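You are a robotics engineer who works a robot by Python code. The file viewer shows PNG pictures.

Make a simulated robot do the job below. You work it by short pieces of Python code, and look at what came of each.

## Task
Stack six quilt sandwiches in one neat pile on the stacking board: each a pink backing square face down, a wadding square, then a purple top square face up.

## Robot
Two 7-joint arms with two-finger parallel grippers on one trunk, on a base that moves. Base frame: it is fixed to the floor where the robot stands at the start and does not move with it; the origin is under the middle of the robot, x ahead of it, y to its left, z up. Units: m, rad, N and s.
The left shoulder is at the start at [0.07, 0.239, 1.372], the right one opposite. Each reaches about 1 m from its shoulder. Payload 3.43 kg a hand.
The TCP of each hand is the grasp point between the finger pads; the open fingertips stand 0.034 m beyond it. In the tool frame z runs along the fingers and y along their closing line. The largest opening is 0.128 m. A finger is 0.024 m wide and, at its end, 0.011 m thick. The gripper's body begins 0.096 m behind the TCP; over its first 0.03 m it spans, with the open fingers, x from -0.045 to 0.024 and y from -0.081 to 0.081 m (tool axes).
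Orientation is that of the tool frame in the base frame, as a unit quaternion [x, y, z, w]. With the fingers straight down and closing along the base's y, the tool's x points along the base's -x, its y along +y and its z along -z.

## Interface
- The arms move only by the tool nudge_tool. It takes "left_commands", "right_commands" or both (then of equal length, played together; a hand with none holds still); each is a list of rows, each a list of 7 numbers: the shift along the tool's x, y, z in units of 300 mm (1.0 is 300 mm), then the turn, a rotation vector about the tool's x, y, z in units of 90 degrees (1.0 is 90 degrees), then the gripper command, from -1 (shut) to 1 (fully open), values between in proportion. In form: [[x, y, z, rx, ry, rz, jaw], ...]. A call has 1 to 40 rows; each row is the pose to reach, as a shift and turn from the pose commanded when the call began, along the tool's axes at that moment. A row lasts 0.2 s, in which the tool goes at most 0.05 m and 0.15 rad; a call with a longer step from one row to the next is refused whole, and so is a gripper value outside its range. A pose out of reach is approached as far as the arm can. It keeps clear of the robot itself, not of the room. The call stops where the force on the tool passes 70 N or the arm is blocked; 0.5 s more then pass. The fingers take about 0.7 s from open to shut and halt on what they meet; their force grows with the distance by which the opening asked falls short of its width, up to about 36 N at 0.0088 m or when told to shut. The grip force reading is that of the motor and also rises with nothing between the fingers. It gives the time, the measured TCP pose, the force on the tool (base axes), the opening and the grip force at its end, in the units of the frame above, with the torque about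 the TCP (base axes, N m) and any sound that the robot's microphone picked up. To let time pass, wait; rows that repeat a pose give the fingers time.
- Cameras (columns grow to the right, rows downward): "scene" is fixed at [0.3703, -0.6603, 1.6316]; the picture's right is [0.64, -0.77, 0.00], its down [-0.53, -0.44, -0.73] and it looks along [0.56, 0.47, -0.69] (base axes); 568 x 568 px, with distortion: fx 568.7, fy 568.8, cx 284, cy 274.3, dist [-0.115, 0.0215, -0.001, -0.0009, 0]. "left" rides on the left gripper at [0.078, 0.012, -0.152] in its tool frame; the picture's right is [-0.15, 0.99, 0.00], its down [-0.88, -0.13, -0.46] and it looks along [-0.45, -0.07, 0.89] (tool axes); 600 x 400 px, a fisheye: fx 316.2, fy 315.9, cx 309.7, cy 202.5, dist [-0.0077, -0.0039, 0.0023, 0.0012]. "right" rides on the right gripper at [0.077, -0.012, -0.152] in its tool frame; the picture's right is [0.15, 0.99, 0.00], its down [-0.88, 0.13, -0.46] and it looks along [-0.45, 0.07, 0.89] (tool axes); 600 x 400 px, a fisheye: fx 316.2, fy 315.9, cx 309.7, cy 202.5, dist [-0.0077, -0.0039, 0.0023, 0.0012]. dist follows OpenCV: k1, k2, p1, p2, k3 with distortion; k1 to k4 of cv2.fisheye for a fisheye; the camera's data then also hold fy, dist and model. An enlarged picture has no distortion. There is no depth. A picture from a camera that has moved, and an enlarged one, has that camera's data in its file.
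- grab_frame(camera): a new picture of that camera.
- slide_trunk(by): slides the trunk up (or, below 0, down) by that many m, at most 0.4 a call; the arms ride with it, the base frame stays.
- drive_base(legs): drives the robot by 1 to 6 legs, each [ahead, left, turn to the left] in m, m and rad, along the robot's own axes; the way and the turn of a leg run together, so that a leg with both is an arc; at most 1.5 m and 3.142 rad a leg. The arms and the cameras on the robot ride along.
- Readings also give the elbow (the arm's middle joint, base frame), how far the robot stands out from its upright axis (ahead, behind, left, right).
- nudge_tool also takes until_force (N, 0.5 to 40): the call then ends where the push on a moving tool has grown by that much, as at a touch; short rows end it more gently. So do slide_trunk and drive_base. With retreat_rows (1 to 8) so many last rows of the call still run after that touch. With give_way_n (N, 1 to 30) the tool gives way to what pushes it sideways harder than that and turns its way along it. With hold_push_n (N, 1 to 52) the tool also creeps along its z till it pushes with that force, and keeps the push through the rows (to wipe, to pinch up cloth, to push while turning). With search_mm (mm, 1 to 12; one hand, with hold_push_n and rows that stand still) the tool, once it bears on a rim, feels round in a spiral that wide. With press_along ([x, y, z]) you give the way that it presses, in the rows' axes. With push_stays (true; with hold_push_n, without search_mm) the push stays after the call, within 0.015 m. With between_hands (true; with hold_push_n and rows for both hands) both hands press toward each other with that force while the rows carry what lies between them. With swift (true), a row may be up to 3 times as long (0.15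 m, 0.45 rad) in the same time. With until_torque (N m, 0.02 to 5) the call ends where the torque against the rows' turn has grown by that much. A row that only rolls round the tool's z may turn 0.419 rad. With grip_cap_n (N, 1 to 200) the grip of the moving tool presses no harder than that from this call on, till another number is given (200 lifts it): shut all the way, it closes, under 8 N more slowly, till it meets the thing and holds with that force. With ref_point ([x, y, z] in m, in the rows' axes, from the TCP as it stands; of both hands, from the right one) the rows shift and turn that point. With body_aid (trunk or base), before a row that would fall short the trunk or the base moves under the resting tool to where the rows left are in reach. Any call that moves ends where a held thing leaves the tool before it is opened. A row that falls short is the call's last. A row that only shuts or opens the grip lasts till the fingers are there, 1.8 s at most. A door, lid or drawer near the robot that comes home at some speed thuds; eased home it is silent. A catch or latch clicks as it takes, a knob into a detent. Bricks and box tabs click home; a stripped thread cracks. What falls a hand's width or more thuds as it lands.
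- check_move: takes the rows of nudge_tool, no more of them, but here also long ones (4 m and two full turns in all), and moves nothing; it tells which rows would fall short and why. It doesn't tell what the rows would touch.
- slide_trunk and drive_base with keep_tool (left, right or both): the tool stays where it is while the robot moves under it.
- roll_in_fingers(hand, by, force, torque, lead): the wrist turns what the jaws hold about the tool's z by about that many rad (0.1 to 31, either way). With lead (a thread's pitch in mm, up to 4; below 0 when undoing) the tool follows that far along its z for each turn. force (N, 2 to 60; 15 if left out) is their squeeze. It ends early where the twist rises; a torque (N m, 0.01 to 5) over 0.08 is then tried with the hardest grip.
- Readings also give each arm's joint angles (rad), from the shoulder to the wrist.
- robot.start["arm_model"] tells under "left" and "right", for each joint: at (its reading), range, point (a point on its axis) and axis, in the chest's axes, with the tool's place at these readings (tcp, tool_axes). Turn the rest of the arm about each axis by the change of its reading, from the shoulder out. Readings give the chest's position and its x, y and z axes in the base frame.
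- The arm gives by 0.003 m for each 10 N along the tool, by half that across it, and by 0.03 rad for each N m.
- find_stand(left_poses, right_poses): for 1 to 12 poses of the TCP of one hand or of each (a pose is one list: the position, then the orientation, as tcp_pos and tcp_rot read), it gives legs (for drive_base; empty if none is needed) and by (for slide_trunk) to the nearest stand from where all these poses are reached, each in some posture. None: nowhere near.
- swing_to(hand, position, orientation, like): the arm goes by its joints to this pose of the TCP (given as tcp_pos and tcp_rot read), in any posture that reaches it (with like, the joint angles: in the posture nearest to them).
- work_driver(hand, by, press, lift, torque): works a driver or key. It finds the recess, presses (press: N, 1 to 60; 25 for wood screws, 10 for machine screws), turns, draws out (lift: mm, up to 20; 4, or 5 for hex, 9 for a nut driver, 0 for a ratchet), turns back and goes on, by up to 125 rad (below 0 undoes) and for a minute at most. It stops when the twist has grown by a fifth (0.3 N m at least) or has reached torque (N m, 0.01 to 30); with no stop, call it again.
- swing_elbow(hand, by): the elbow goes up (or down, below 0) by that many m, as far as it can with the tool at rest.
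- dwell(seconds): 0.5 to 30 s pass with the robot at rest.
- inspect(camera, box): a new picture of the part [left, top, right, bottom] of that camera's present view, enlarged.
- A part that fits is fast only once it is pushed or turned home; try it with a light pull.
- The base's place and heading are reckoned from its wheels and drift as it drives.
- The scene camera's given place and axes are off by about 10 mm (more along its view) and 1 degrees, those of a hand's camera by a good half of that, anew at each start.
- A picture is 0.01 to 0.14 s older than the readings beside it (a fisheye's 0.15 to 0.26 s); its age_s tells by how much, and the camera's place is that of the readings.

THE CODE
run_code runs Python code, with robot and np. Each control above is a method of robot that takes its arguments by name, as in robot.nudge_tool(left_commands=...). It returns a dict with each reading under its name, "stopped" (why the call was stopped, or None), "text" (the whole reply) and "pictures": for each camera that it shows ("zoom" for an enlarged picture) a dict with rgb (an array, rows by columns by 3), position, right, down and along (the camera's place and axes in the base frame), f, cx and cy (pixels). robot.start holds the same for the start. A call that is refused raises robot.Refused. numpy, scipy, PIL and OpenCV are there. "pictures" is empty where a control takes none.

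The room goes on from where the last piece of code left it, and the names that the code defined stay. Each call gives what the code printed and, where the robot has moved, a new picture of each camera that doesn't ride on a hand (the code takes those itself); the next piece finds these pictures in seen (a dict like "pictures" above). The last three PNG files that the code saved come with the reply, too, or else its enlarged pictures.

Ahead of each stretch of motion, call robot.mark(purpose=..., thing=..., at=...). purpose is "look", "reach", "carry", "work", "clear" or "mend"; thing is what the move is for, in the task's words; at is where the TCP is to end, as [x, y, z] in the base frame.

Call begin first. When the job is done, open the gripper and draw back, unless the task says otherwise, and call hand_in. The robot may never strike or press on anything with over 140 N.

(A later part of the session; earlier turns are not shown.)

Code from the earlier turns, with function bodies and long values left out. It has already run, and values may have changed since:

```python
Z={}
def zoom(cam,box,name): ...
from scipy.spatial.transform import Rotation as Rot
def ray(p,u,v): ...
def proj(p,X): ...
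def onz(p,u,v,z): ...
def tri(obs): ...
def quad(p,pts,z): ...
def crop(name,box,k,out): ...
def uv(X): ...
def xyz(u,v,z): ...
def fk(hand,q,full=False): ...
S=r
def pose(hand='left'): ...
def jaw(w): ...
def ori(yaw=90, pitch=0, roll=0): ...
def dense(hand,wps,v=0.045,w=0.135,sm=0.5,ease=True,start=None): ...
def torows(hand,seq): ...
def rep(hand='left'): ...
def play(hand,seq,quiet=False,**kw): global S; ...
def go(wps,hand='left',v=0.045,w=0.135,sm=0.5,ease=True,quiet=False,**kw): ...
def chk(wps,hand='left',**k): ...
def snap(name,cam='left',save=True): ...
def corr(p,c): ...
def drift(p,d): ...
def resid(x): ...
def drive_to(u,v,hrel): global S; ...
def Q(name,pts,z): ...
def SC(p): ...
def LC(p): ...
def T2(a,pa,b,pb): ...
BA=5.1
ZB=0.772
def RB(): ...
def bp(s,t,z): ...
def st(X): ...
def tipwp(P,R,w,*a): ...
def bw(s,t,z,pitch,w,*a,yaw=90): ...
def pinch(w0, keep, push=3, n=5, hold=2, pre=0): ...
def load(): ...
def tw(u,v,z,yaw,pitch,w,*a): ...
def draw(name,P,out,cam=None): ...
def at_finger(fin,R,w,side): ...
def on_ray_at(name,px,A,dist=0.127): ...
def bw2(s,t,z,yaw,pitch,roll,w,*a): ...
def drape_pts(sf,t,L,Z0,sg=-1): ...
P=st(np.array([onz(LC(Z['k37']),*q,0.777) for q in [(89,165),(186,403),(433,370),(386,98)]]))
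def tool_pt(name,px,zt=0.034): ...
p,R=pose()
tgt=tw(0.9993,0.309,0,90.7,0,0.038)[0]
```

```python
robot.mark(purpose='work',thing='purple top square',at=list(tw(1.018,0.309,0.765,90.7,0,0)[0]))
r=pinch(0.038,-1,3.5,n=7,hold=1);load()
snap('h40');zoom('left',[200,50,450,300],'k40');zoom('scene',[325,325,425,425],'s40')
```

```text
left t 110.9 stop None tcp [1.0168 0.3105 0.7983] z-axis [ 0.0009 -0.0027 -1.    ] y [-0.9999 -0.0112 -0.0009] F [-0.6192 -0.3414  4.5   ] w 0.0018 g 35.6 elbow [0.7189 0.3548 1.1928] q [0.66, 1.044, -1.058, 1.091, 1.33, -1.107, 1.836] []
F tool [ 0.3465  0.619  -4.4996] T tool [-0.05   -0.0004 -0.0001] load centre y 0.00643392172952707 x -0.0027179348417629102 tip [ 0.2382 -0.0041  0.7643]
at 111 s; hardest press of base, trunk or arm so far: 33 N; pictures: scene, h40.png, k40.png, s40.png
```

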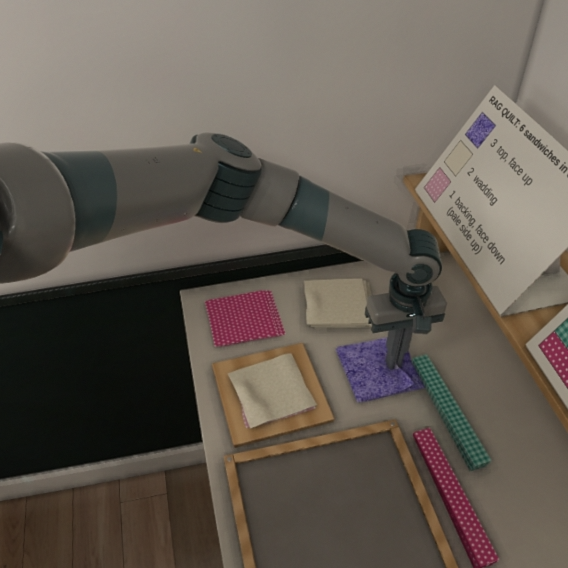

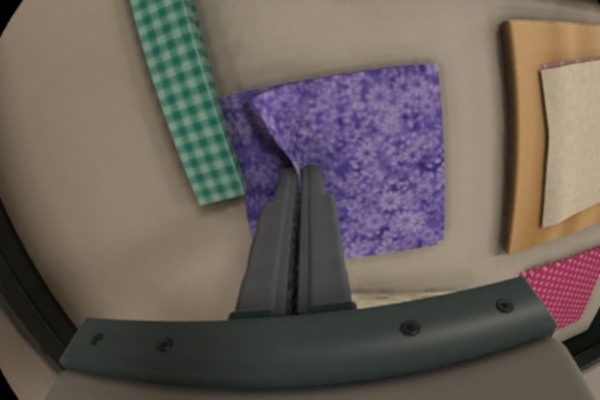

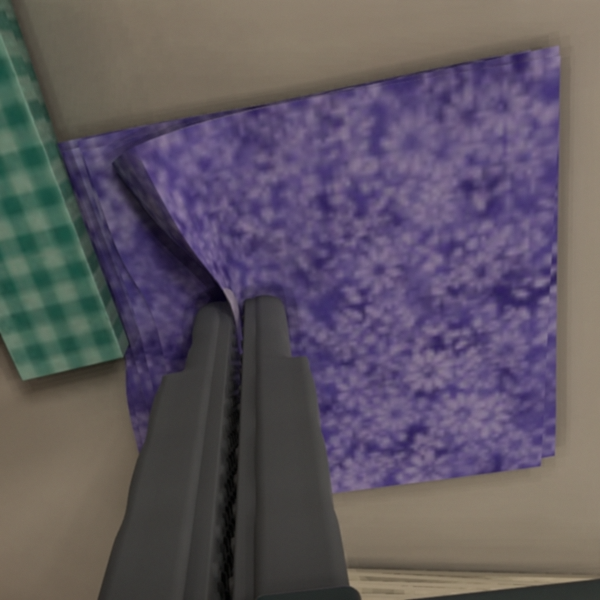

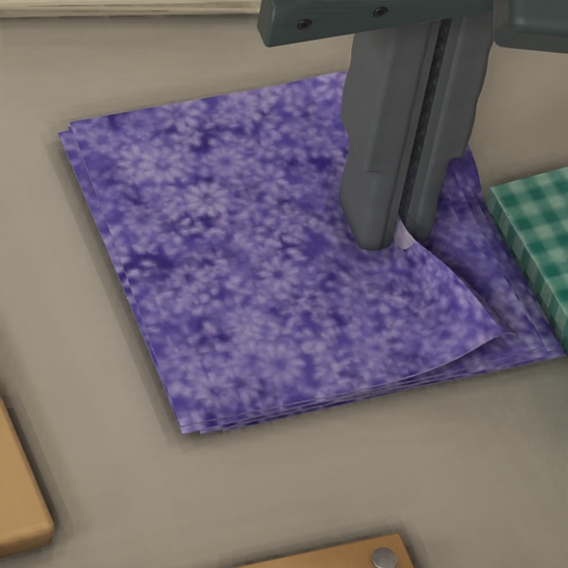

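```python
robot.mark(purpose='carry',thing='purple top square',at=list(bw(0.03,0,ZB+0.012,0,0)[0]))
go([tw(1.015,0.31,0.79,90.7,0,0,0.015),tw(0.985,0.31,0.855,90.7,0,0,0.025),tw(0.95,0.305,0.895,91,0,0,0.03),bw(-0.062,0,0.778+0.112,0,0,yaw=92.5)],v=0.04)
snap('h41');zoom('left',[200,40,420,260],'k41');zoom('scene',[190,300,310,420],'s41');zoom('scene',[325,325,445,445],'s41b')
```

```text
left t 114.2 stop None tcp [0.7199 0.2848 0.9229] z-axis [ 0.0048 -0.0042 -1.    ] y [-0.9913 -0.1318 -0.0042] F [0.3391 0.3808 0.    ] w 0.0018 g 35.9 elbow [0.5775 0.47   1.4108] q [0.387, 1.723, -1.312, 2.239, 0.998, -0.78, 2.756] []
at 115 s; hardest press of base, trunk or arm so far: 33 N; pictures: scene, k41.png, s41.png, s41b.png
```

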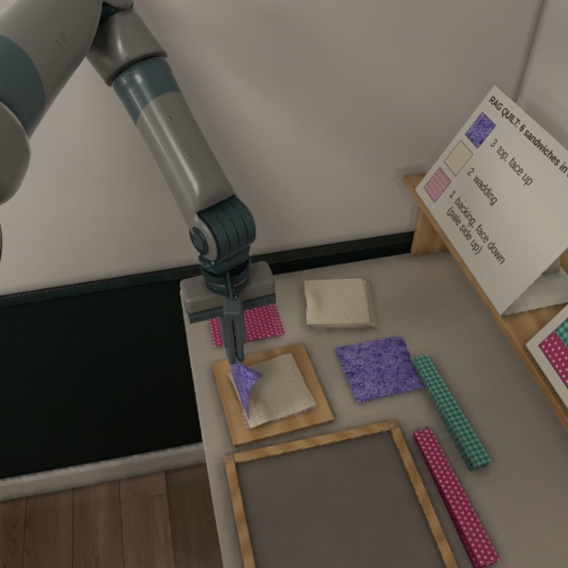

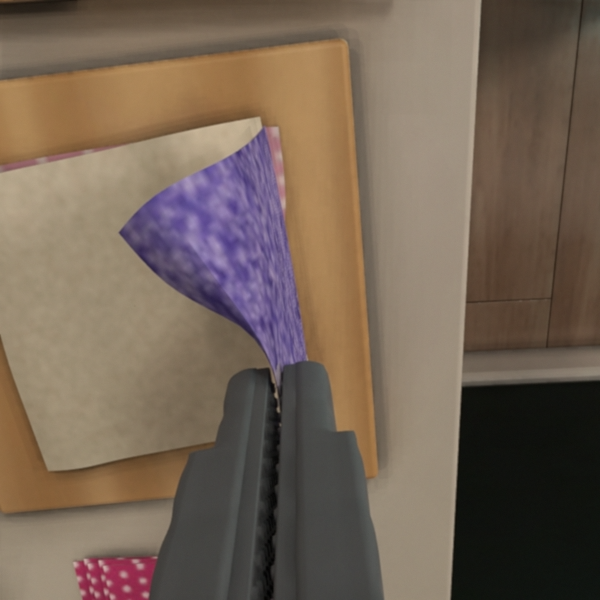

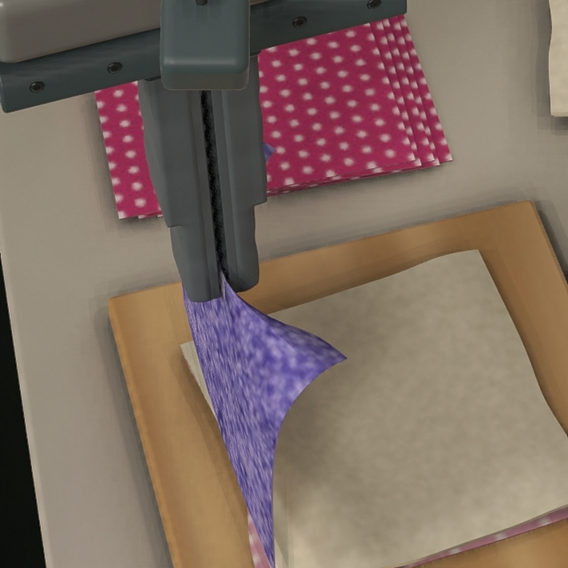

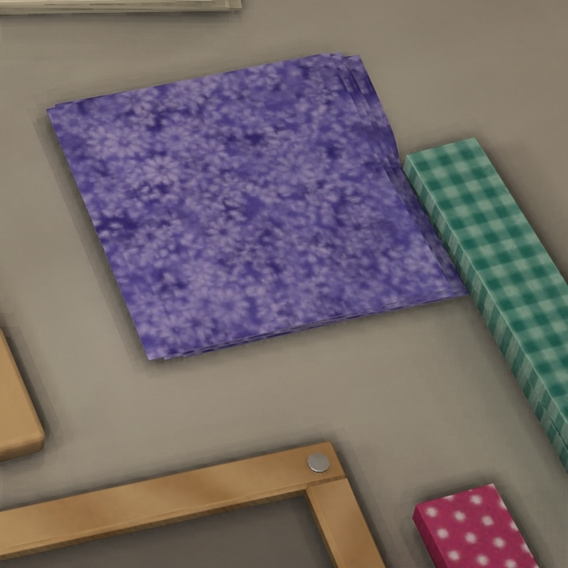

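```python
zoom('scene',[200,340,300,440],'s41c');zoom('left',[260,60,360,200],'k41c')
```

```text
at 115 s; hardest press of base, trunk or arm so far: 33 N; pictures: s41c.png, k41c.png
```

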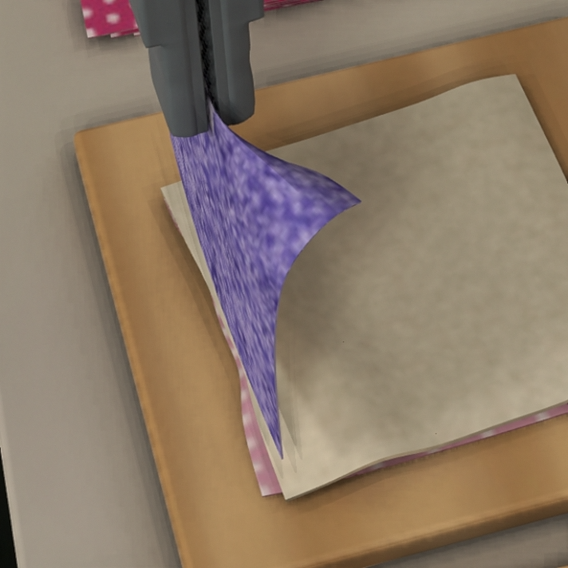

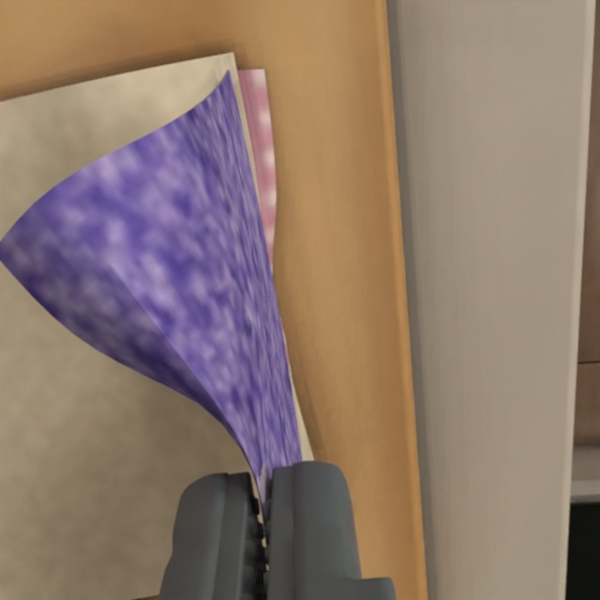

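```python
A=T2('s41c',(282,461),'k41c',(230,68));print(st(A),on_ray_at('s41c',(196,243),A)[0])
print('wad corner',st(T2('s41c',(285,497),'k41c',(234,53))),'pink',st(T2('s41c',(262,495),'k41c',(265,69))))
def edge_pt(name,px,z): return st(onz((SC if name[0]=='s' else LC)(Z[name]),*px,z))
print(edge_pt('k41c',(302,462),A[2]),edge_pt('k41c',(272,260),A[2]),edge_pt('s41c',(220,310),A[2]),edge_pt('s41c',(196,243),A[2]))
p,R=pose();print(st(p+R.apply([0,0,0.034])))
```

```text
[0.7305 0.2227 0.7948] [0.0002, 0.0002]
[-0.0548 -0.0661  0.7948] [-0.0571  0.0519  0.7478]
[0.7304 0.2206 0.778 ] [0.0002, 0.0002]
[0.7238 0.2241 0.7757] [0.0002, 0.0002]
wad corner [-0.055  -0.0681  0.778 ] pink [-0.0613 -0.0641  0.7757]
[-0.0605  0.0215  0.7948] [-0.0588 -0.0263  0.7948] [-0.0604 -0.0085  0.7948] [-0.0619  0.0183  0.7948]
[-0.0597 -0.0035  0.8889]
at 115 s; hardest press of base, trunk or arm so far: 33 N; pictures: none, as the robot has not moved
```

```python
PA=3.5;PC=np.array([0.002,-0.002])
def pw(a,b,z,dyaw=0,pitch=0,roll=0,w=0,*x):
    c,s_=np.cos(np.radians(PA)),np.sin(np.radians(PA))
    Rp=Rot.from_euler('z',np.radians(BA+PA))
    return tipwp(bp(PC[0]+c*a-s_*b,PC[1]+s_*a+c*b,z),Rp*ori(90+dyaw,pitch,roll),w,*x)
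def ab(X):
    X=np.array(X,float);c,s_=np.cos(np.radians(PA)),np.sin(np.radians(PA));d=X[...,:2]-PC
    return np.stack([c*d[...,0]+s_*d[...,1],-s_*d[...,0]+c*d[...,1],X[...,2]],-1)
def tip_ab():
    p,R=pose();return ab(st(p+R.apply([0,0,0.034])))
print(tip_ab(),ab(st(A)))
Z0=0.778;L=0.094;a0=-0.0635;b0=0.001
wps=[pw(a0,b0,Z0+L+0.002,-1.5),pw(a0+0.002,b0,Z0+L-0.006,-1.5,0,0,0,0.01),pw(a0+0.011,b0,Z0+L-0.016,-1.5,0,0,0,0.013),pw(a0+0.033,b0,Z0+L-0.034,-1),pw(a0+0.060,b0,Z0+L-0.055,-1),pw(a0+0.084,b0,Z0+0.018,-1)]
go(wps,v=0.018)
snap('h42');zoom('left',[200,40,480,320],'k42');zoom('scene',[205,320,335,450],'s42')
```

```text
[-0.0617  0.0023  0.8889] [-0.0606 -0.0605  0.7948]
left t 117.9 stop None tcp [0.8013 0.2959 0.8312] z-axis [ 0.0005  0.0063 -1.    ] y [-0.9916 -0.129  -0.0013] F [-0.2188 -0.5405  0.8   ] w 0.0018 g 36.4 elbow [0.6222 0.4515 1.307 ] q [0.41, 1.463, -1.26, 1.874, 1.114, -0.824, 2.545] []
at 118 s; hardest press of base, trunk or arm so far: 33 N; pictures: scene, h42.png, k42.png, s42.png
```

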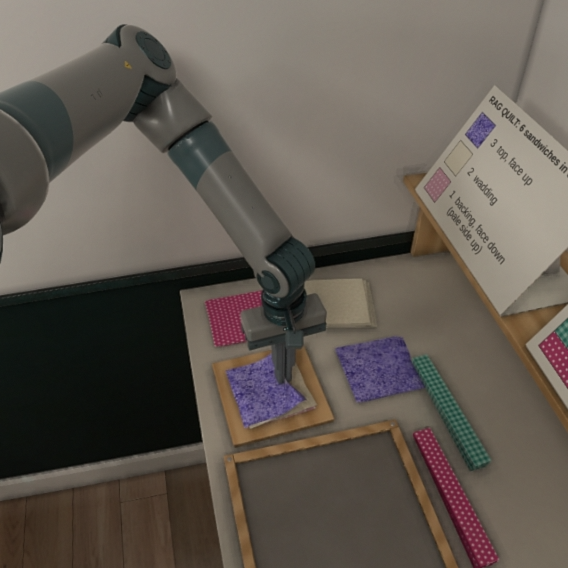

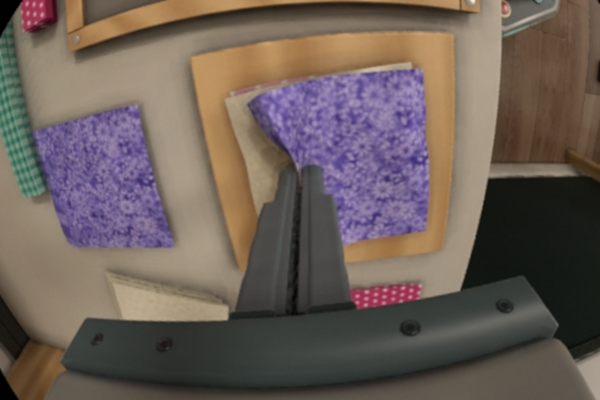

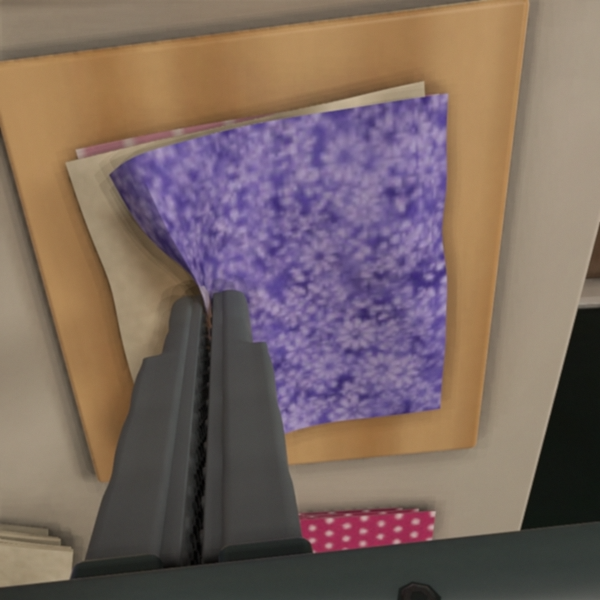

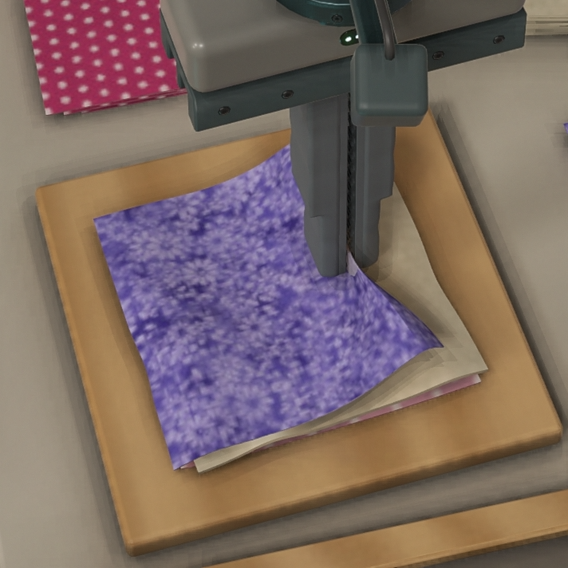

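```python
def AB(name,pts,z):
    P=ab(np.array([edge_pt(name,q,z) for q in pts]));print(name,P.round(4).tolist());return P
AB('k42',[(448,94),(440,407)],0.779);print(tip_ab())
robot.mark(purpose='clear',thing='purple top square',at=list(pw(0.04,0,0.84,-1)[0]))
go([pw(a0+0.090,0.0,Z0+0.017,-1,0,0,0,0.008)])
go([pw(a0+0.104,0.0,Z0+0.021,-1,0,0,0.034,0.006),pw(0.035,0.02,0.84,-2,0,0,0.04,0.025)])
snap('h43');zoom('left',[200,40,480,320],'k43');zoom('scene',[205,320,335,450],'s43')
```

```text
k42 [[-0.0666, -0.057, 0.779], [-0.065, 0.0675, 0.779]]
[0.0204 0.0015 0.7972]
left t 118.8 stop None tcp [0.806  0.2962 0.8273] z-axis [-0.0052 -0.0022 -1.    ] y [-0.9908 -0.1352  0.0055] F [-0.4179 -0.941   0.4   ] w 0.0018 g 36.4 elbow [0.6237 0.4497 1.3077] q [0.414, 1.454, -1.257, 1.855, 1.138, -0.822, 2.527] []
left t 120.6 stop None tcp [0.8124 0.3182 0.8745] z-axis [ 0.0037 -0.0016 -1.    ] y [-0.9929 -0.1192 -0.0035] F [-0.5833  1.4387 -0.4   ] w 0.0392 g 0.1 elbow [0.6063 0.4588 1.3425] q [0.435, 1.55, -1.225, 1.899, 1.229, -0.836, 2.436] []
at 121 s; hardest press of base, trunk or arm so far: 33 N; pictures: scene, h43.png, k43.png, s43.png
```

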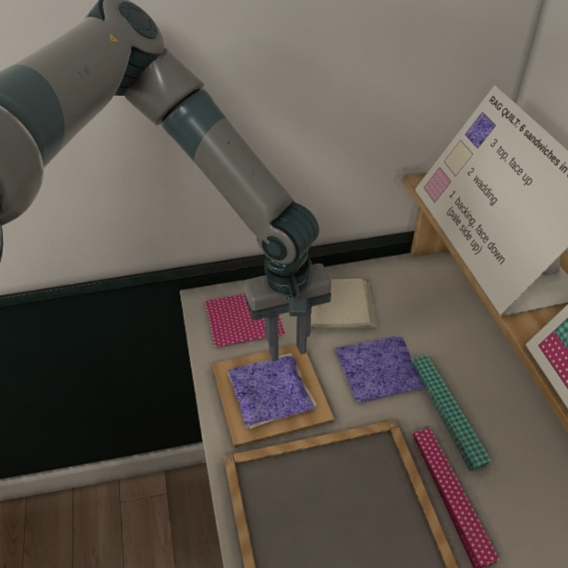

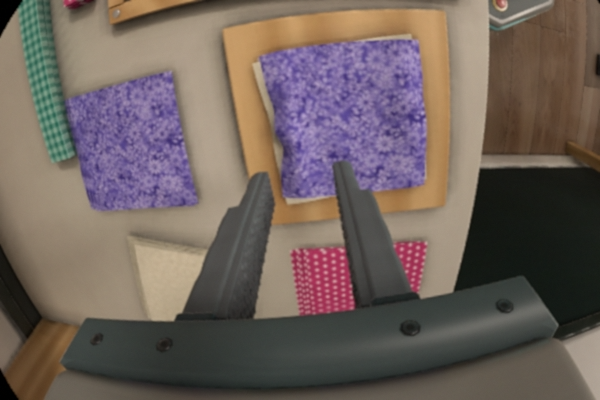

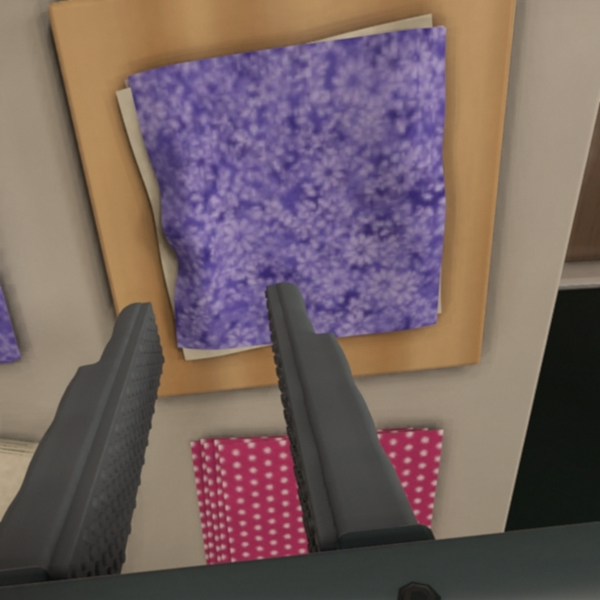

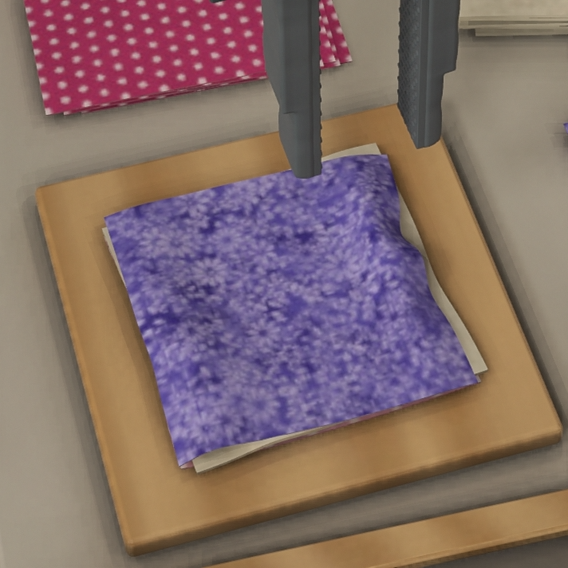

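```python
AB('k43',[(446,26),(436,324),(177,348),(128,74)],0.78)
robot.mark(purpose='reach',thing='pink backing square',at=list(tw(0.797,0.488,0.765,92.8,-1.5,0.038)[0]))
go([tw(0.80,0.45,0.82,93,-1,0.038),tw(0.797,0.488,0.784,92.8,-1.5,0.038)],v=0.04)
snap('h44');zoom('left',[200,40,480,320],'k44');zoom('left',[220,60,320,200],'k44b')
```

```text
k43 [[-0.0666, -0.0576, 0.78], [-0.062, 0.0678, 0.78], [0.0642, 0.0584, 0.78], [0.0574, -0.0632, 0.78]]
left t 122.4 stop None tcp [0.8002 0.4893 0.8187] z-axis [-0.0259 -0.0033 -0.9997] y [-0.9986 -0.0469  0.026 ] F [-0.0394 -0.2801  1.1   ] w 0.0379 g 0.0 elbow [0.6053 0.4581 1.3302] q [0.314, 1.527, -1.299, 1.384, 1.775, -0.621, 1.627] []
at 122 s; hardest press of base, trunk or arm so far: 33 N; pictures: scene, h44.png, k44.png, k44b.png
```

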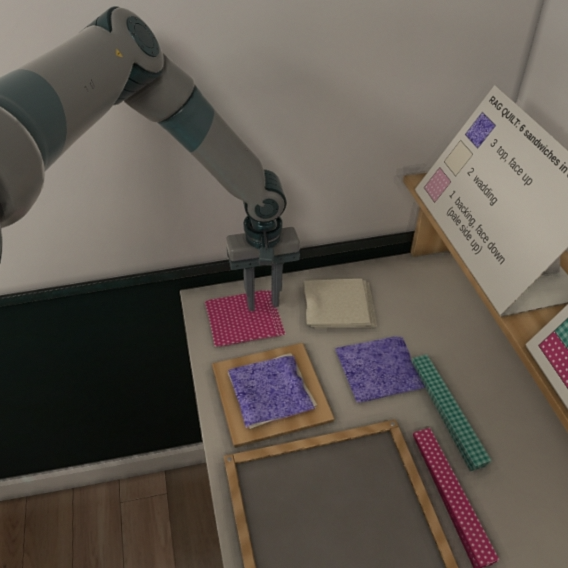

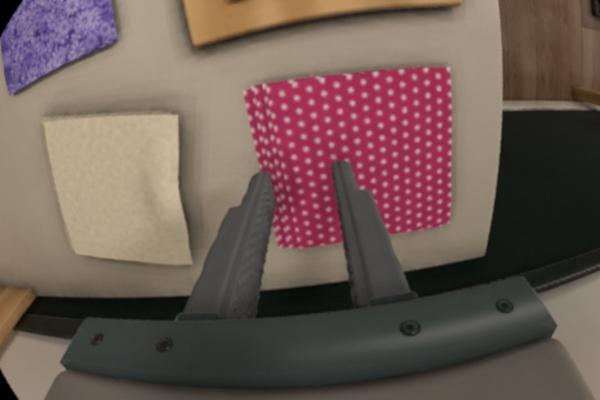

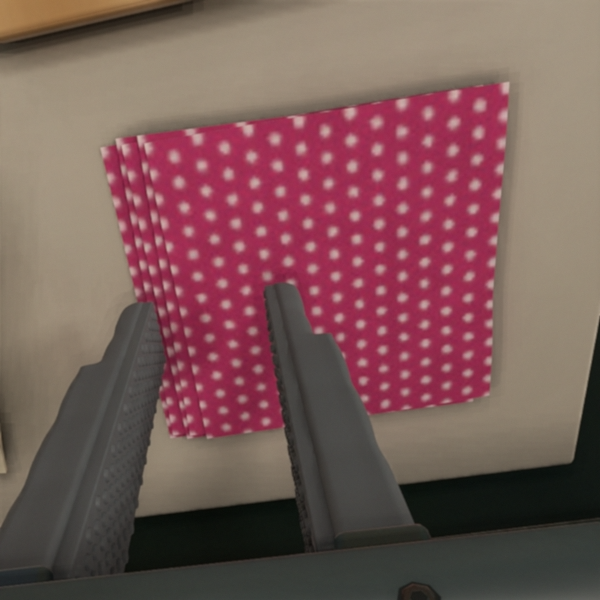

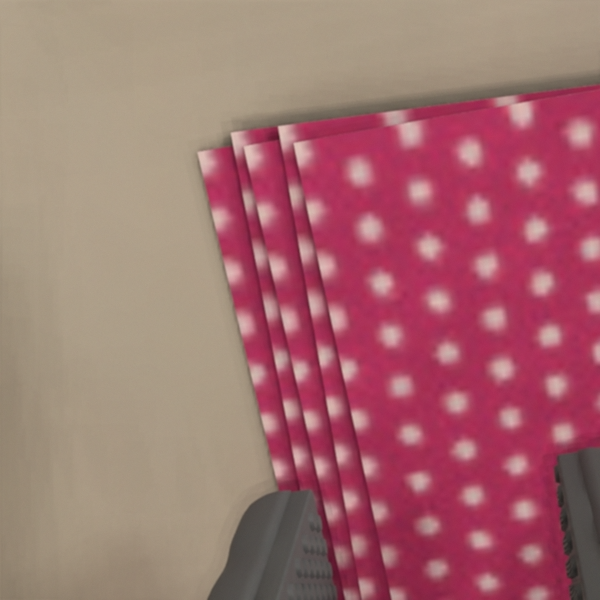

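```python
def edge_from(name,p0,p1,z,mid=None):
    # p0: right corner of the edge, p1: another point on it; returns the edge's middle and its yaw in table axes
    P=uv(np.array([onz(LC(Z[name]),*q,z) for q in (p0,p1)]));d=(P[1]-P[0]);d/=np.linalg.norm(d)
    return P[0]+d*0.0635,np.degrees(np.arctan2(-d[0],d[1]))
def set_tips(e,ang,zs,w=0.038,gap=0.0015,pitch=-1.5,push=3,side=-1,n=5):
    # the outer finger (side -1: the far one) stands gap outside the edge e
    R=ori(90+ang,pitch);y=R.apply([0,1,0]);y[2]=0;y/=np.linalg.norm(y)
    fin=xyz(e[0],e[1],zs+0.003)+side*y*gap+y*0.0017
    go([at_finger(fin,R,w,side)],v=0.012,quiet=True)
    p,_=pose();tgt=at_finger(fin,R,w,side)[0];tgt[2]=p[2]-0.001
    play('left',[(tgt,R,w)]*n,hold_push_n=push);load2()
def load2():
    p,R=pose();F=R.inv().apply(S['left_force']);T=R.inv().apply(S['left_torque'])
    print('Fz',round(F[2],1),'load y',round((T[0]+0.034*F[1])/F[2],4),'tip',uv(p+R.apply([0,0,0.034])))
Q('k44',[(510,82),(490,395),(207,437),(143,143)],0.767)
e,ang=edge_from('k44b',(294,143),(392,598),0.767);print(e,ang)
set_tips(e,ang,0.7643)
snap('h45');zoom('left',[230,115,350,235],'k45')
```

```text
k44 [[0.6931, 0.4228, 0.767], [0.6858, 0.5463, 0.767], [0.8106, 0.5537, 0.767], [0.8183, 0.4291, 0.767]]
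[0.814  0.4926 0.767 ] 3.4766357937585504
left t 124.7 stop None tcp [0.7961 0.4911 0.8   ] z-axis [-0.026   0.001  -0.9997] y [-0.998  -0.0577  0.0259] F [-1.4201  0.0568  3.4   ] w 0.0378 g 0.2 elbow [0.6108 0.4576 1.3142] q [0.298, 1.485, -1.302, 1.337, 1.78, -0.604, 1.62] []
Fz -3.4 load y -0.0152 tip [0.7952 0.4911 0.766 ]
at 125 s; hardest press of base, trunk or arm so far: 33 N; pictures: scene, h45.png, k45.png
```

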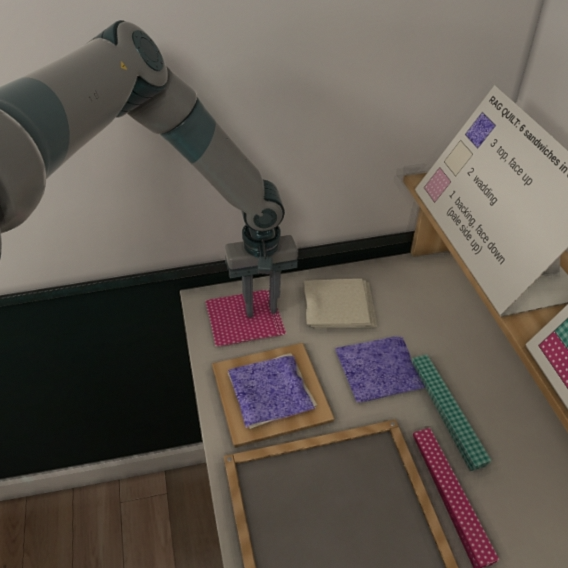

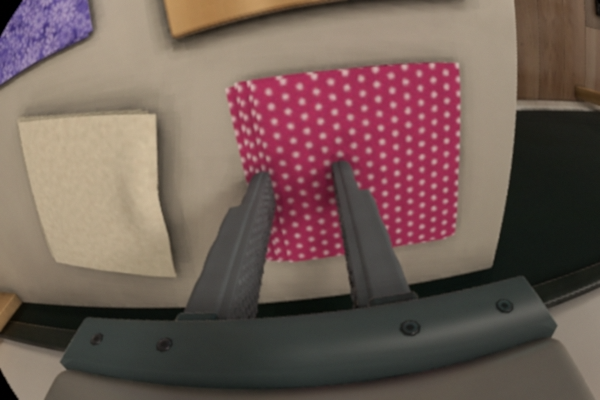

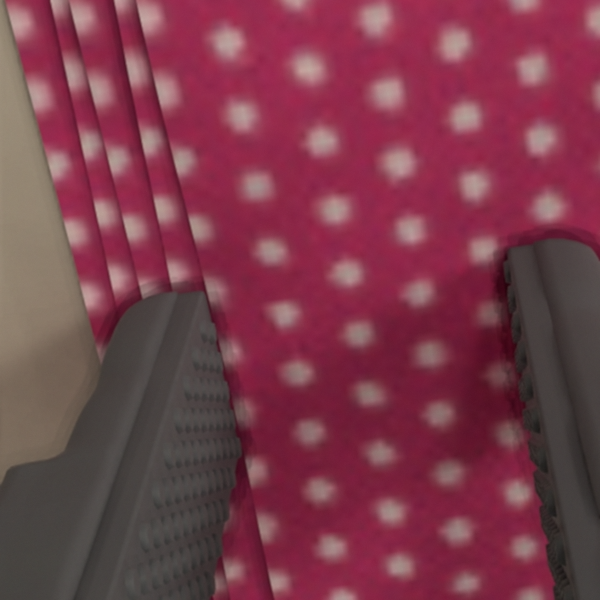

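```python
robot.mark(purpose='work',thing='pink backing square',at=list(tw(e[0],e[1],0.765,93.4,0,0)[0]))
r=pinch(0.038,-1,3,n=7,hold=1);load2()
snap('h46');zoom('left',[200,50,450,300],'k46');zoom('scene',[195,260,305,370],'s46')
```

```text
left t 126.7 stop None tcp [0.8143 0.4931 0.7973] z-axis [-0.0331 -0.0001 -0.9995] y [-0.9979 -0.0559  0.0331] F [-1.8588 -0.5242  3.1   ] w 0.0018 g 35.7 elbow [0.6177 0.4497 1.3011] q [0.328, 1.454, -1.276, 1.274, 1.787, -0.668, 1.587] []
Fz -3.0 load y -0.0067 tip [0.8132 0.4931 0.7633]
at 127 s; hardest press of base, trunk or arm so far: 33 N; pictures: scene, h46.png, k46.png, s46.png
```

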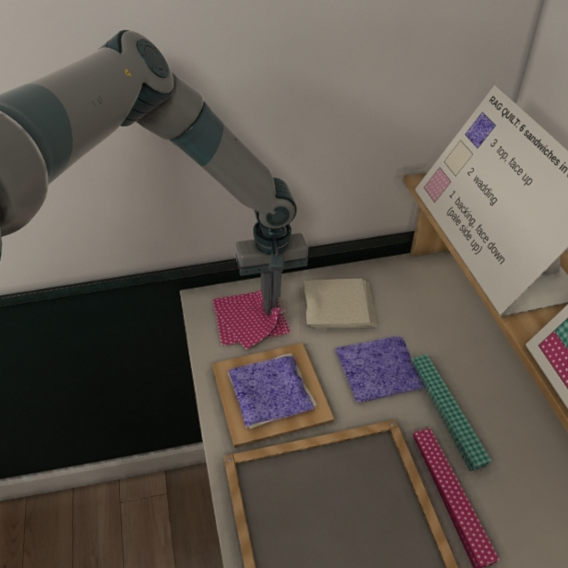

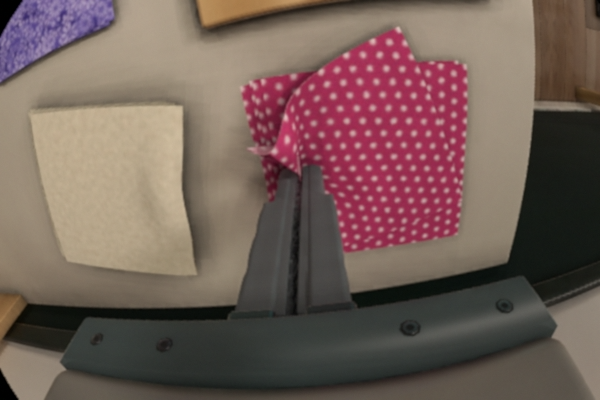

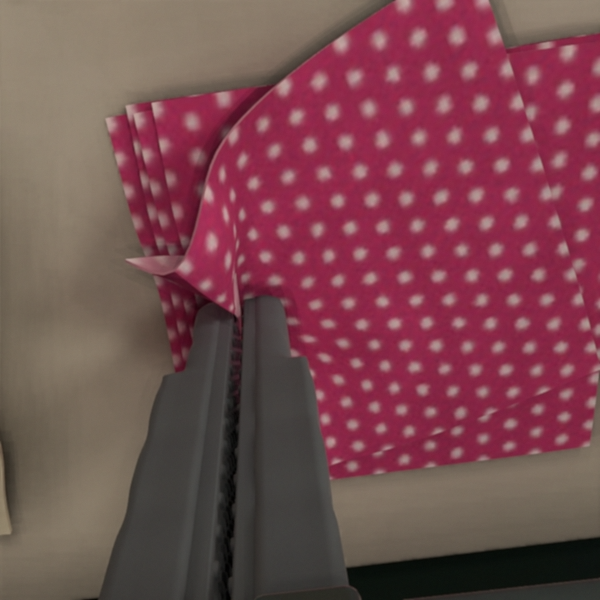

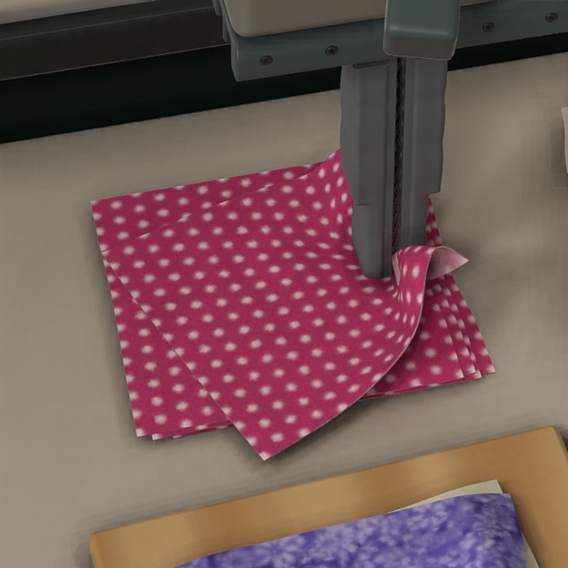

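```python
robot.mark(purpose='carry',thing='pink backing square',at=list(pw(-0.03,0,0.80,0,45)[0]))
go([tw(0.812,0.493,0.79,93,0,0,0.015),tw(0.785,0.485,0.855,95,0,0,0.025),tw(0.78,0.46,0.90,95,0,0,0.03),pw(0.062,0,0.779+0.125,0)],v=0.035)
snap('h47');zoom('left',[200,40,420,260],'k47');zoom('scene',[245,280,365,400],'s47')
```

```text
left t 129.8 stop None tcp [0.8425 0.2993 0.9395] z-axis [ 0.0019 -0.0008 -1.    ] y [-0.9888 -0.1494 -0.0017] F [ 0.7407 -0.3183  0.2   ] w 0.0018 g 36.1 elbow [0.6086 0.4601 1.3617] q [0.368, 1.585, -0.977, 1.967, 1.319, -1.005, 2.449] []
at 130 s; hardest press of base, trunk or arm so far: 33 N; pictures: scene, h47.png, k47.png, s47.png
```

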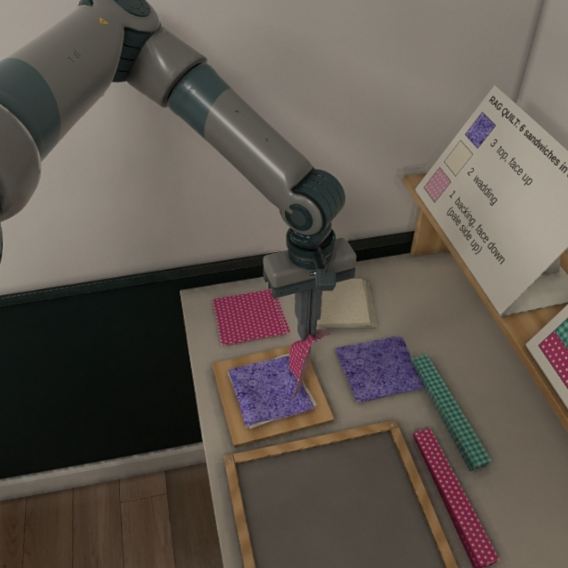

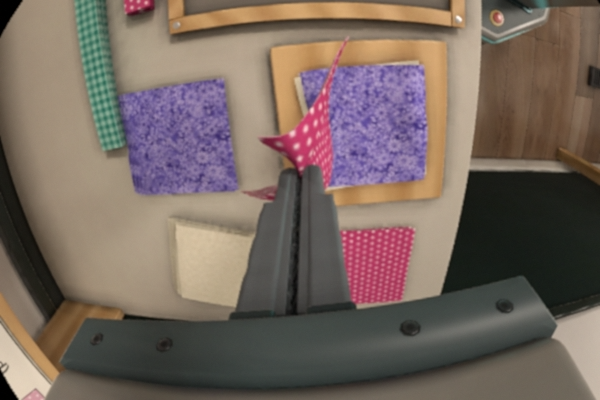

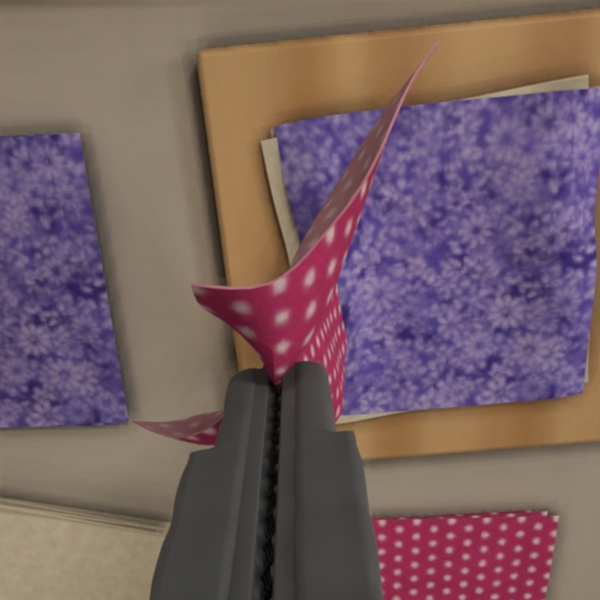

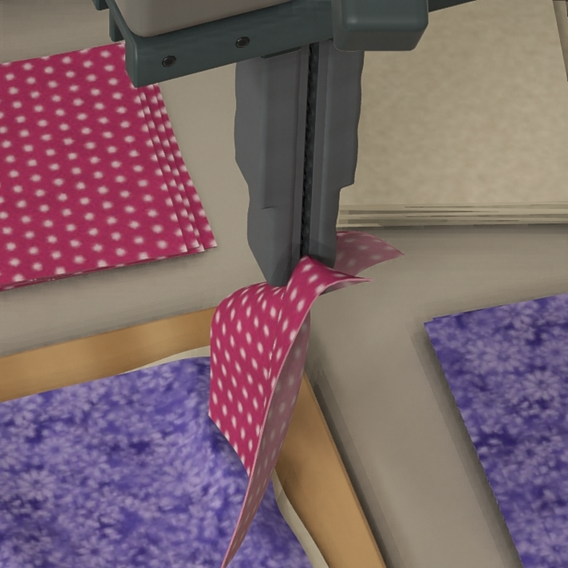

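```python
zoom('scene',[265,315,355,405],'s47b');zoom('left',[235,25,385,215],'k47b')
```

```text
at 130 s; hardest press of base, trunk or arm so far: 33 N; pictures: s47b.png, k47b.png
```

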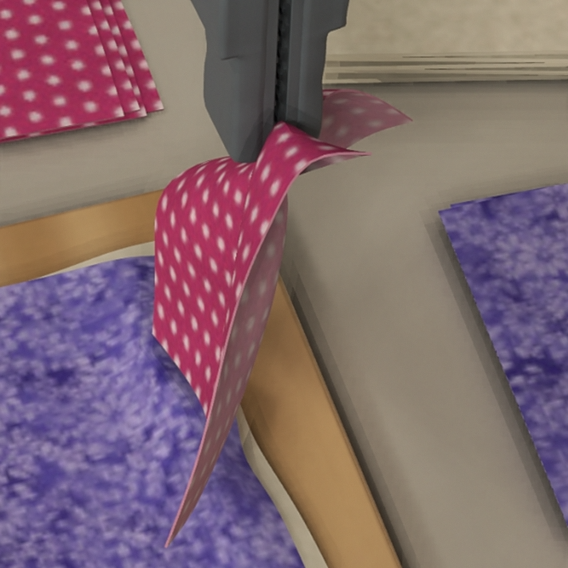

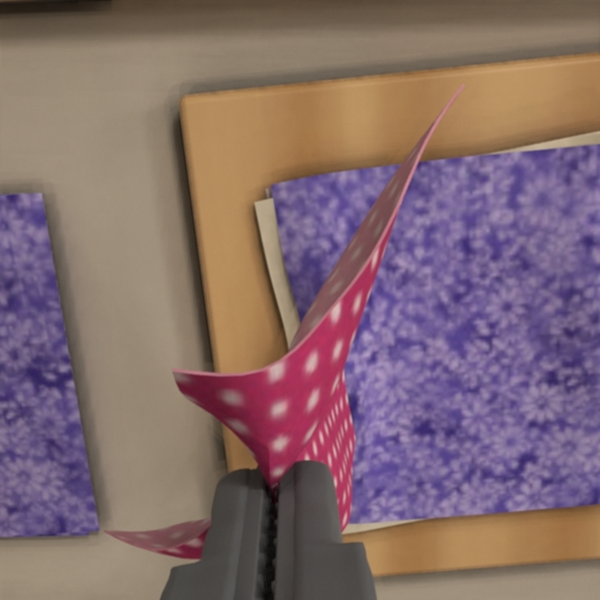

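```python
print('tip',tip_ab())
for n,a,b in [('free R',(166,548),(464,85)),('free L',(153,334),(345,527)),('held R',(370,154),(174,372)),('held L',(413,121),(103,530))]:
    print(n,ab(st(T2('s47b',a,'k47b',b))))
```

```text
tip [ 0.0617 -0.0015  0.9055]
[0.7994 0.2118 0.8489] [0.0, 0.0]
free R [ 0.0059 -0.0816  0.8489]
[0.8249 0.3832 0.7179] [0.0094, 0.0094]
free L [0.0568 0.0841 0.7179]
[0.8622 0.2604 0.9343] [0.0003, 0.0003]
held R [ 0.0752 -0.0429  0.9343]
[0.8942 0.3223 0.8684] [0.0006, 0.0006]
held L [0.1161 0.0135 0.8684]
at 130 s; hardest press of base, trunk or arm so far: 33 N; pictures: none, as the robot has not moved
```

```python
robot.mark(purpose='mend',thing='pink backing square',at=list(tw(0.803,0.492,0.782,73,0,0)[0]))
wps=[tw(0.74,0.45,0.90,78,0,0),tw(0.722,0.49,0.885,73,0,0,0.025),tw(0.735,0.492,0.86,73,0,0,0.016),tw(0.765,0.492,0.825,73,0,0,0.018),tw(0.79,0.492,0.798,73,0,0,0.018),tw(0.803,0.492,0.782,73,0,0,0.014)]
chk(wps)
go(wps,v=0.035)
snap('h48');zoom('left',[220,30,500,310],'k48');zoom('scene',[195,260,305,370],'s48')
```

```text
every row is in reach
left t 134.1 stop None tcp [0.8035 0.4913 0.8145] z-axis [ 0.0046  0.0066 -1.    ] y [-0.9569  0.2906 -0.0025] F [ 0.1192  0.3403 -1.    ] w 0.0018 g 36.0 elbow [0.6066 0.4584 1.3283] q [0.319, 1.524, -1.316, 1.381, 1.768, -0.583, 1.29] []
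at 134 s; hardest press of base, trunk or arm so far: 33 N; pictures: scene, h48.png, k48.png, s48.png
```

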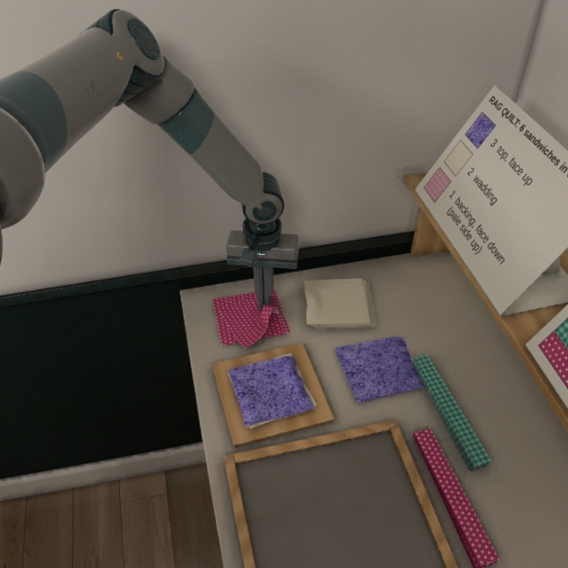

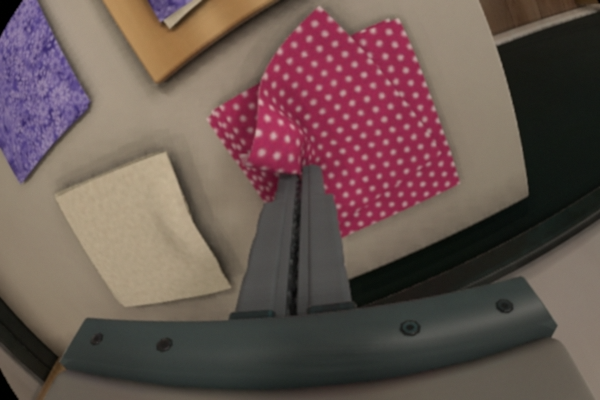

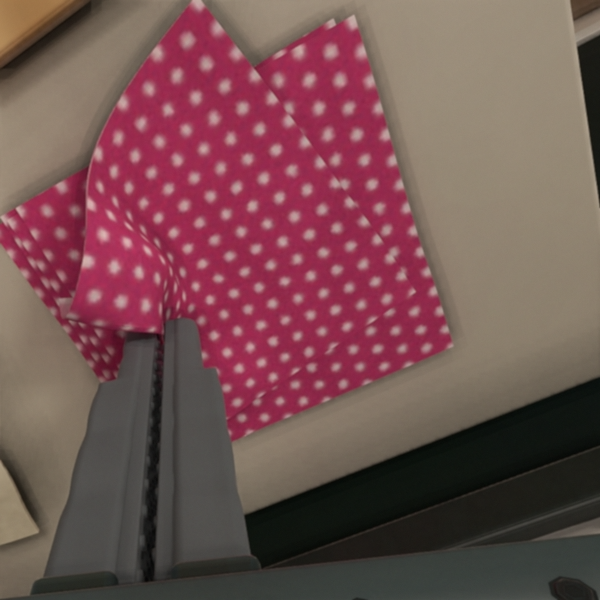

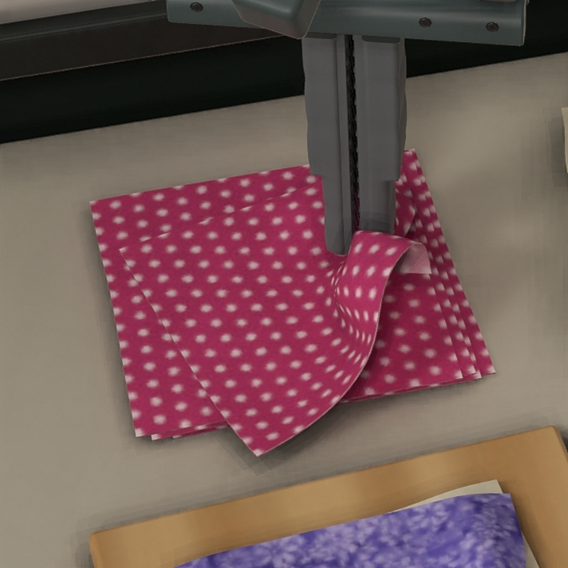

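```python
go([tw(0.812,0.492,0.79,76,0,0.036,0.006),tw(0.78,0.485,0.825,90,0,0.038,0.025),tw(0.745,0.475,0.80,105,0,0.038,0.025)])
snap('h49');zoom('left',[120,40,400,320],'k49');zoom('scene',[195,260,305,370],'s49')
```

```text
left t 136.5 stop None tcp [0.7448 0.4776 0.8319] z-axis [-0.0013 -0.0038 -1.    ] y [-0.9653 -0.2612  0.0022] F [-0.5416  0.7188 -0.9   ] w 0.0377 g 0.1 elbow [0.59   0.466  1.3694] q [0.241, 1.634, -1.37, 1.581, 1.696, -0.443, 1.979] []
at 136 s; hardest press of base, trunk or arm so far: 33 N; pictures: scene, h49.png, k49.png, s49.png
```

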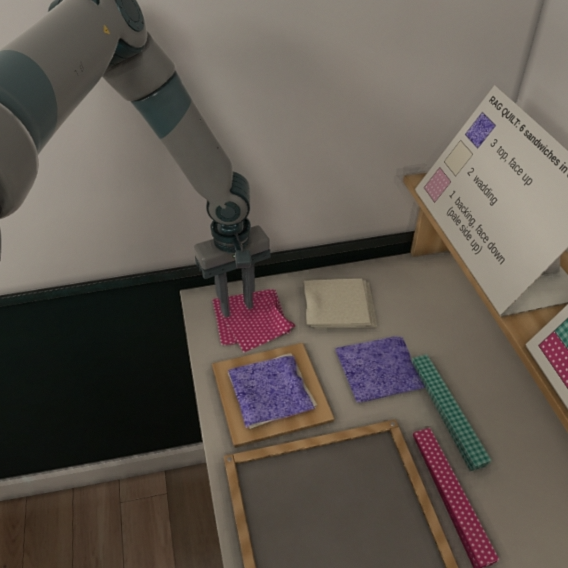

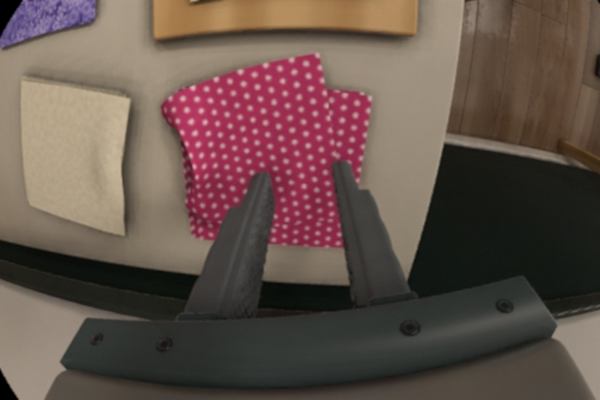

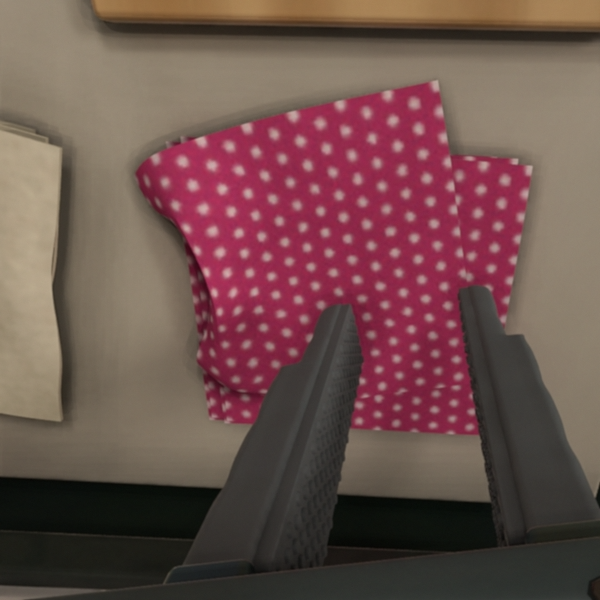

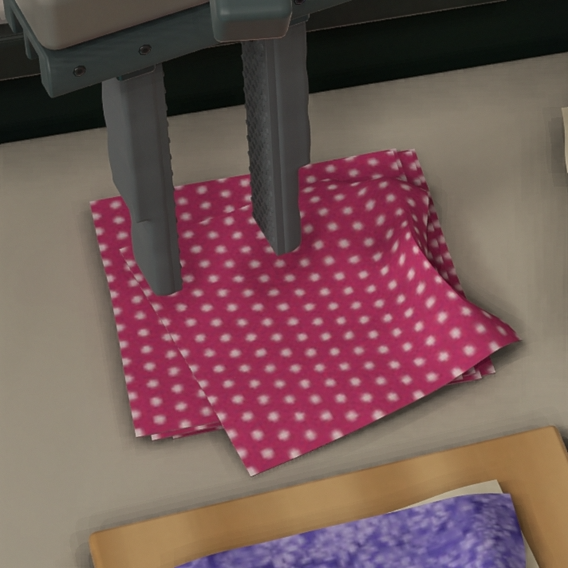

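```python
e,ang=edge_from('k49',(438,80),(468,275),0.767);print(e,ang,uv(onz(SC(Z['s49']),119,248,0.767)),uv(onz(SC(Z['s49']),251,476,0.766)))
def set_tips(e,ang,zs,w=0.038,gap=0.002,pitch=0,push=3.5,side=-1,n=5):
    # the outer finger (side -1: the far one, +1: the near one) stands gap outside the edge e
    R=ori(90+ang)*Rot.from_euler('x',np.radians(pitch*side));y=ori(90+ang).apply([0,1,0])
    fin=xyz(e[0],e[1],zs+0.0045)+side*y*gap+y*0.0017
    go([at_finger(fin,R,w,side)],v=0.012,quiet=True)
    p,_=pose();tgt=at_finger(fin,R,w,side)[0];tgt[2]=zs+0.034+0.001
    play('left',[(tgt,R,w)]*n,hold_push_n=push);load2()
robot.mark(purpose='reach',thing='pink backing square',at=list(xyz(e[0]+0.017,e[1]+0.005,0.799)))
set_tips(e,ang,0.7645,side=1,gap=0.0025)
snap('h50');zoom('left',[255,115,375,235],'k50')
```

```text
[0.7264 0.4571 0.767 ] 17.345505212341116 [0.7102 0.5198 0.767 ] [0.745  0.3948 0.766 ]
left t 139.0 stop None tcp [0.7401 0.4613 0.7964] z-axis [ 0.0063  0.0001 -1.    ] y [-0.9544 -0.2985 -0.0061] F [-0.617  -1.3414  4.5   ] w 0.0377 g 0.0 elbow [0.5992 0.4622 1.3432] q [0.22, 1.566, -1.375, 1.559, 1.587, -0.408, 2.121] []
Fz -4.5 load y -0.0208 tip [0.7403 0.4613 0.7624]
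at 139 s; hardest press of base, trunk or arm so far: 33 N; pictures: scene, h50.png, k50.png
```

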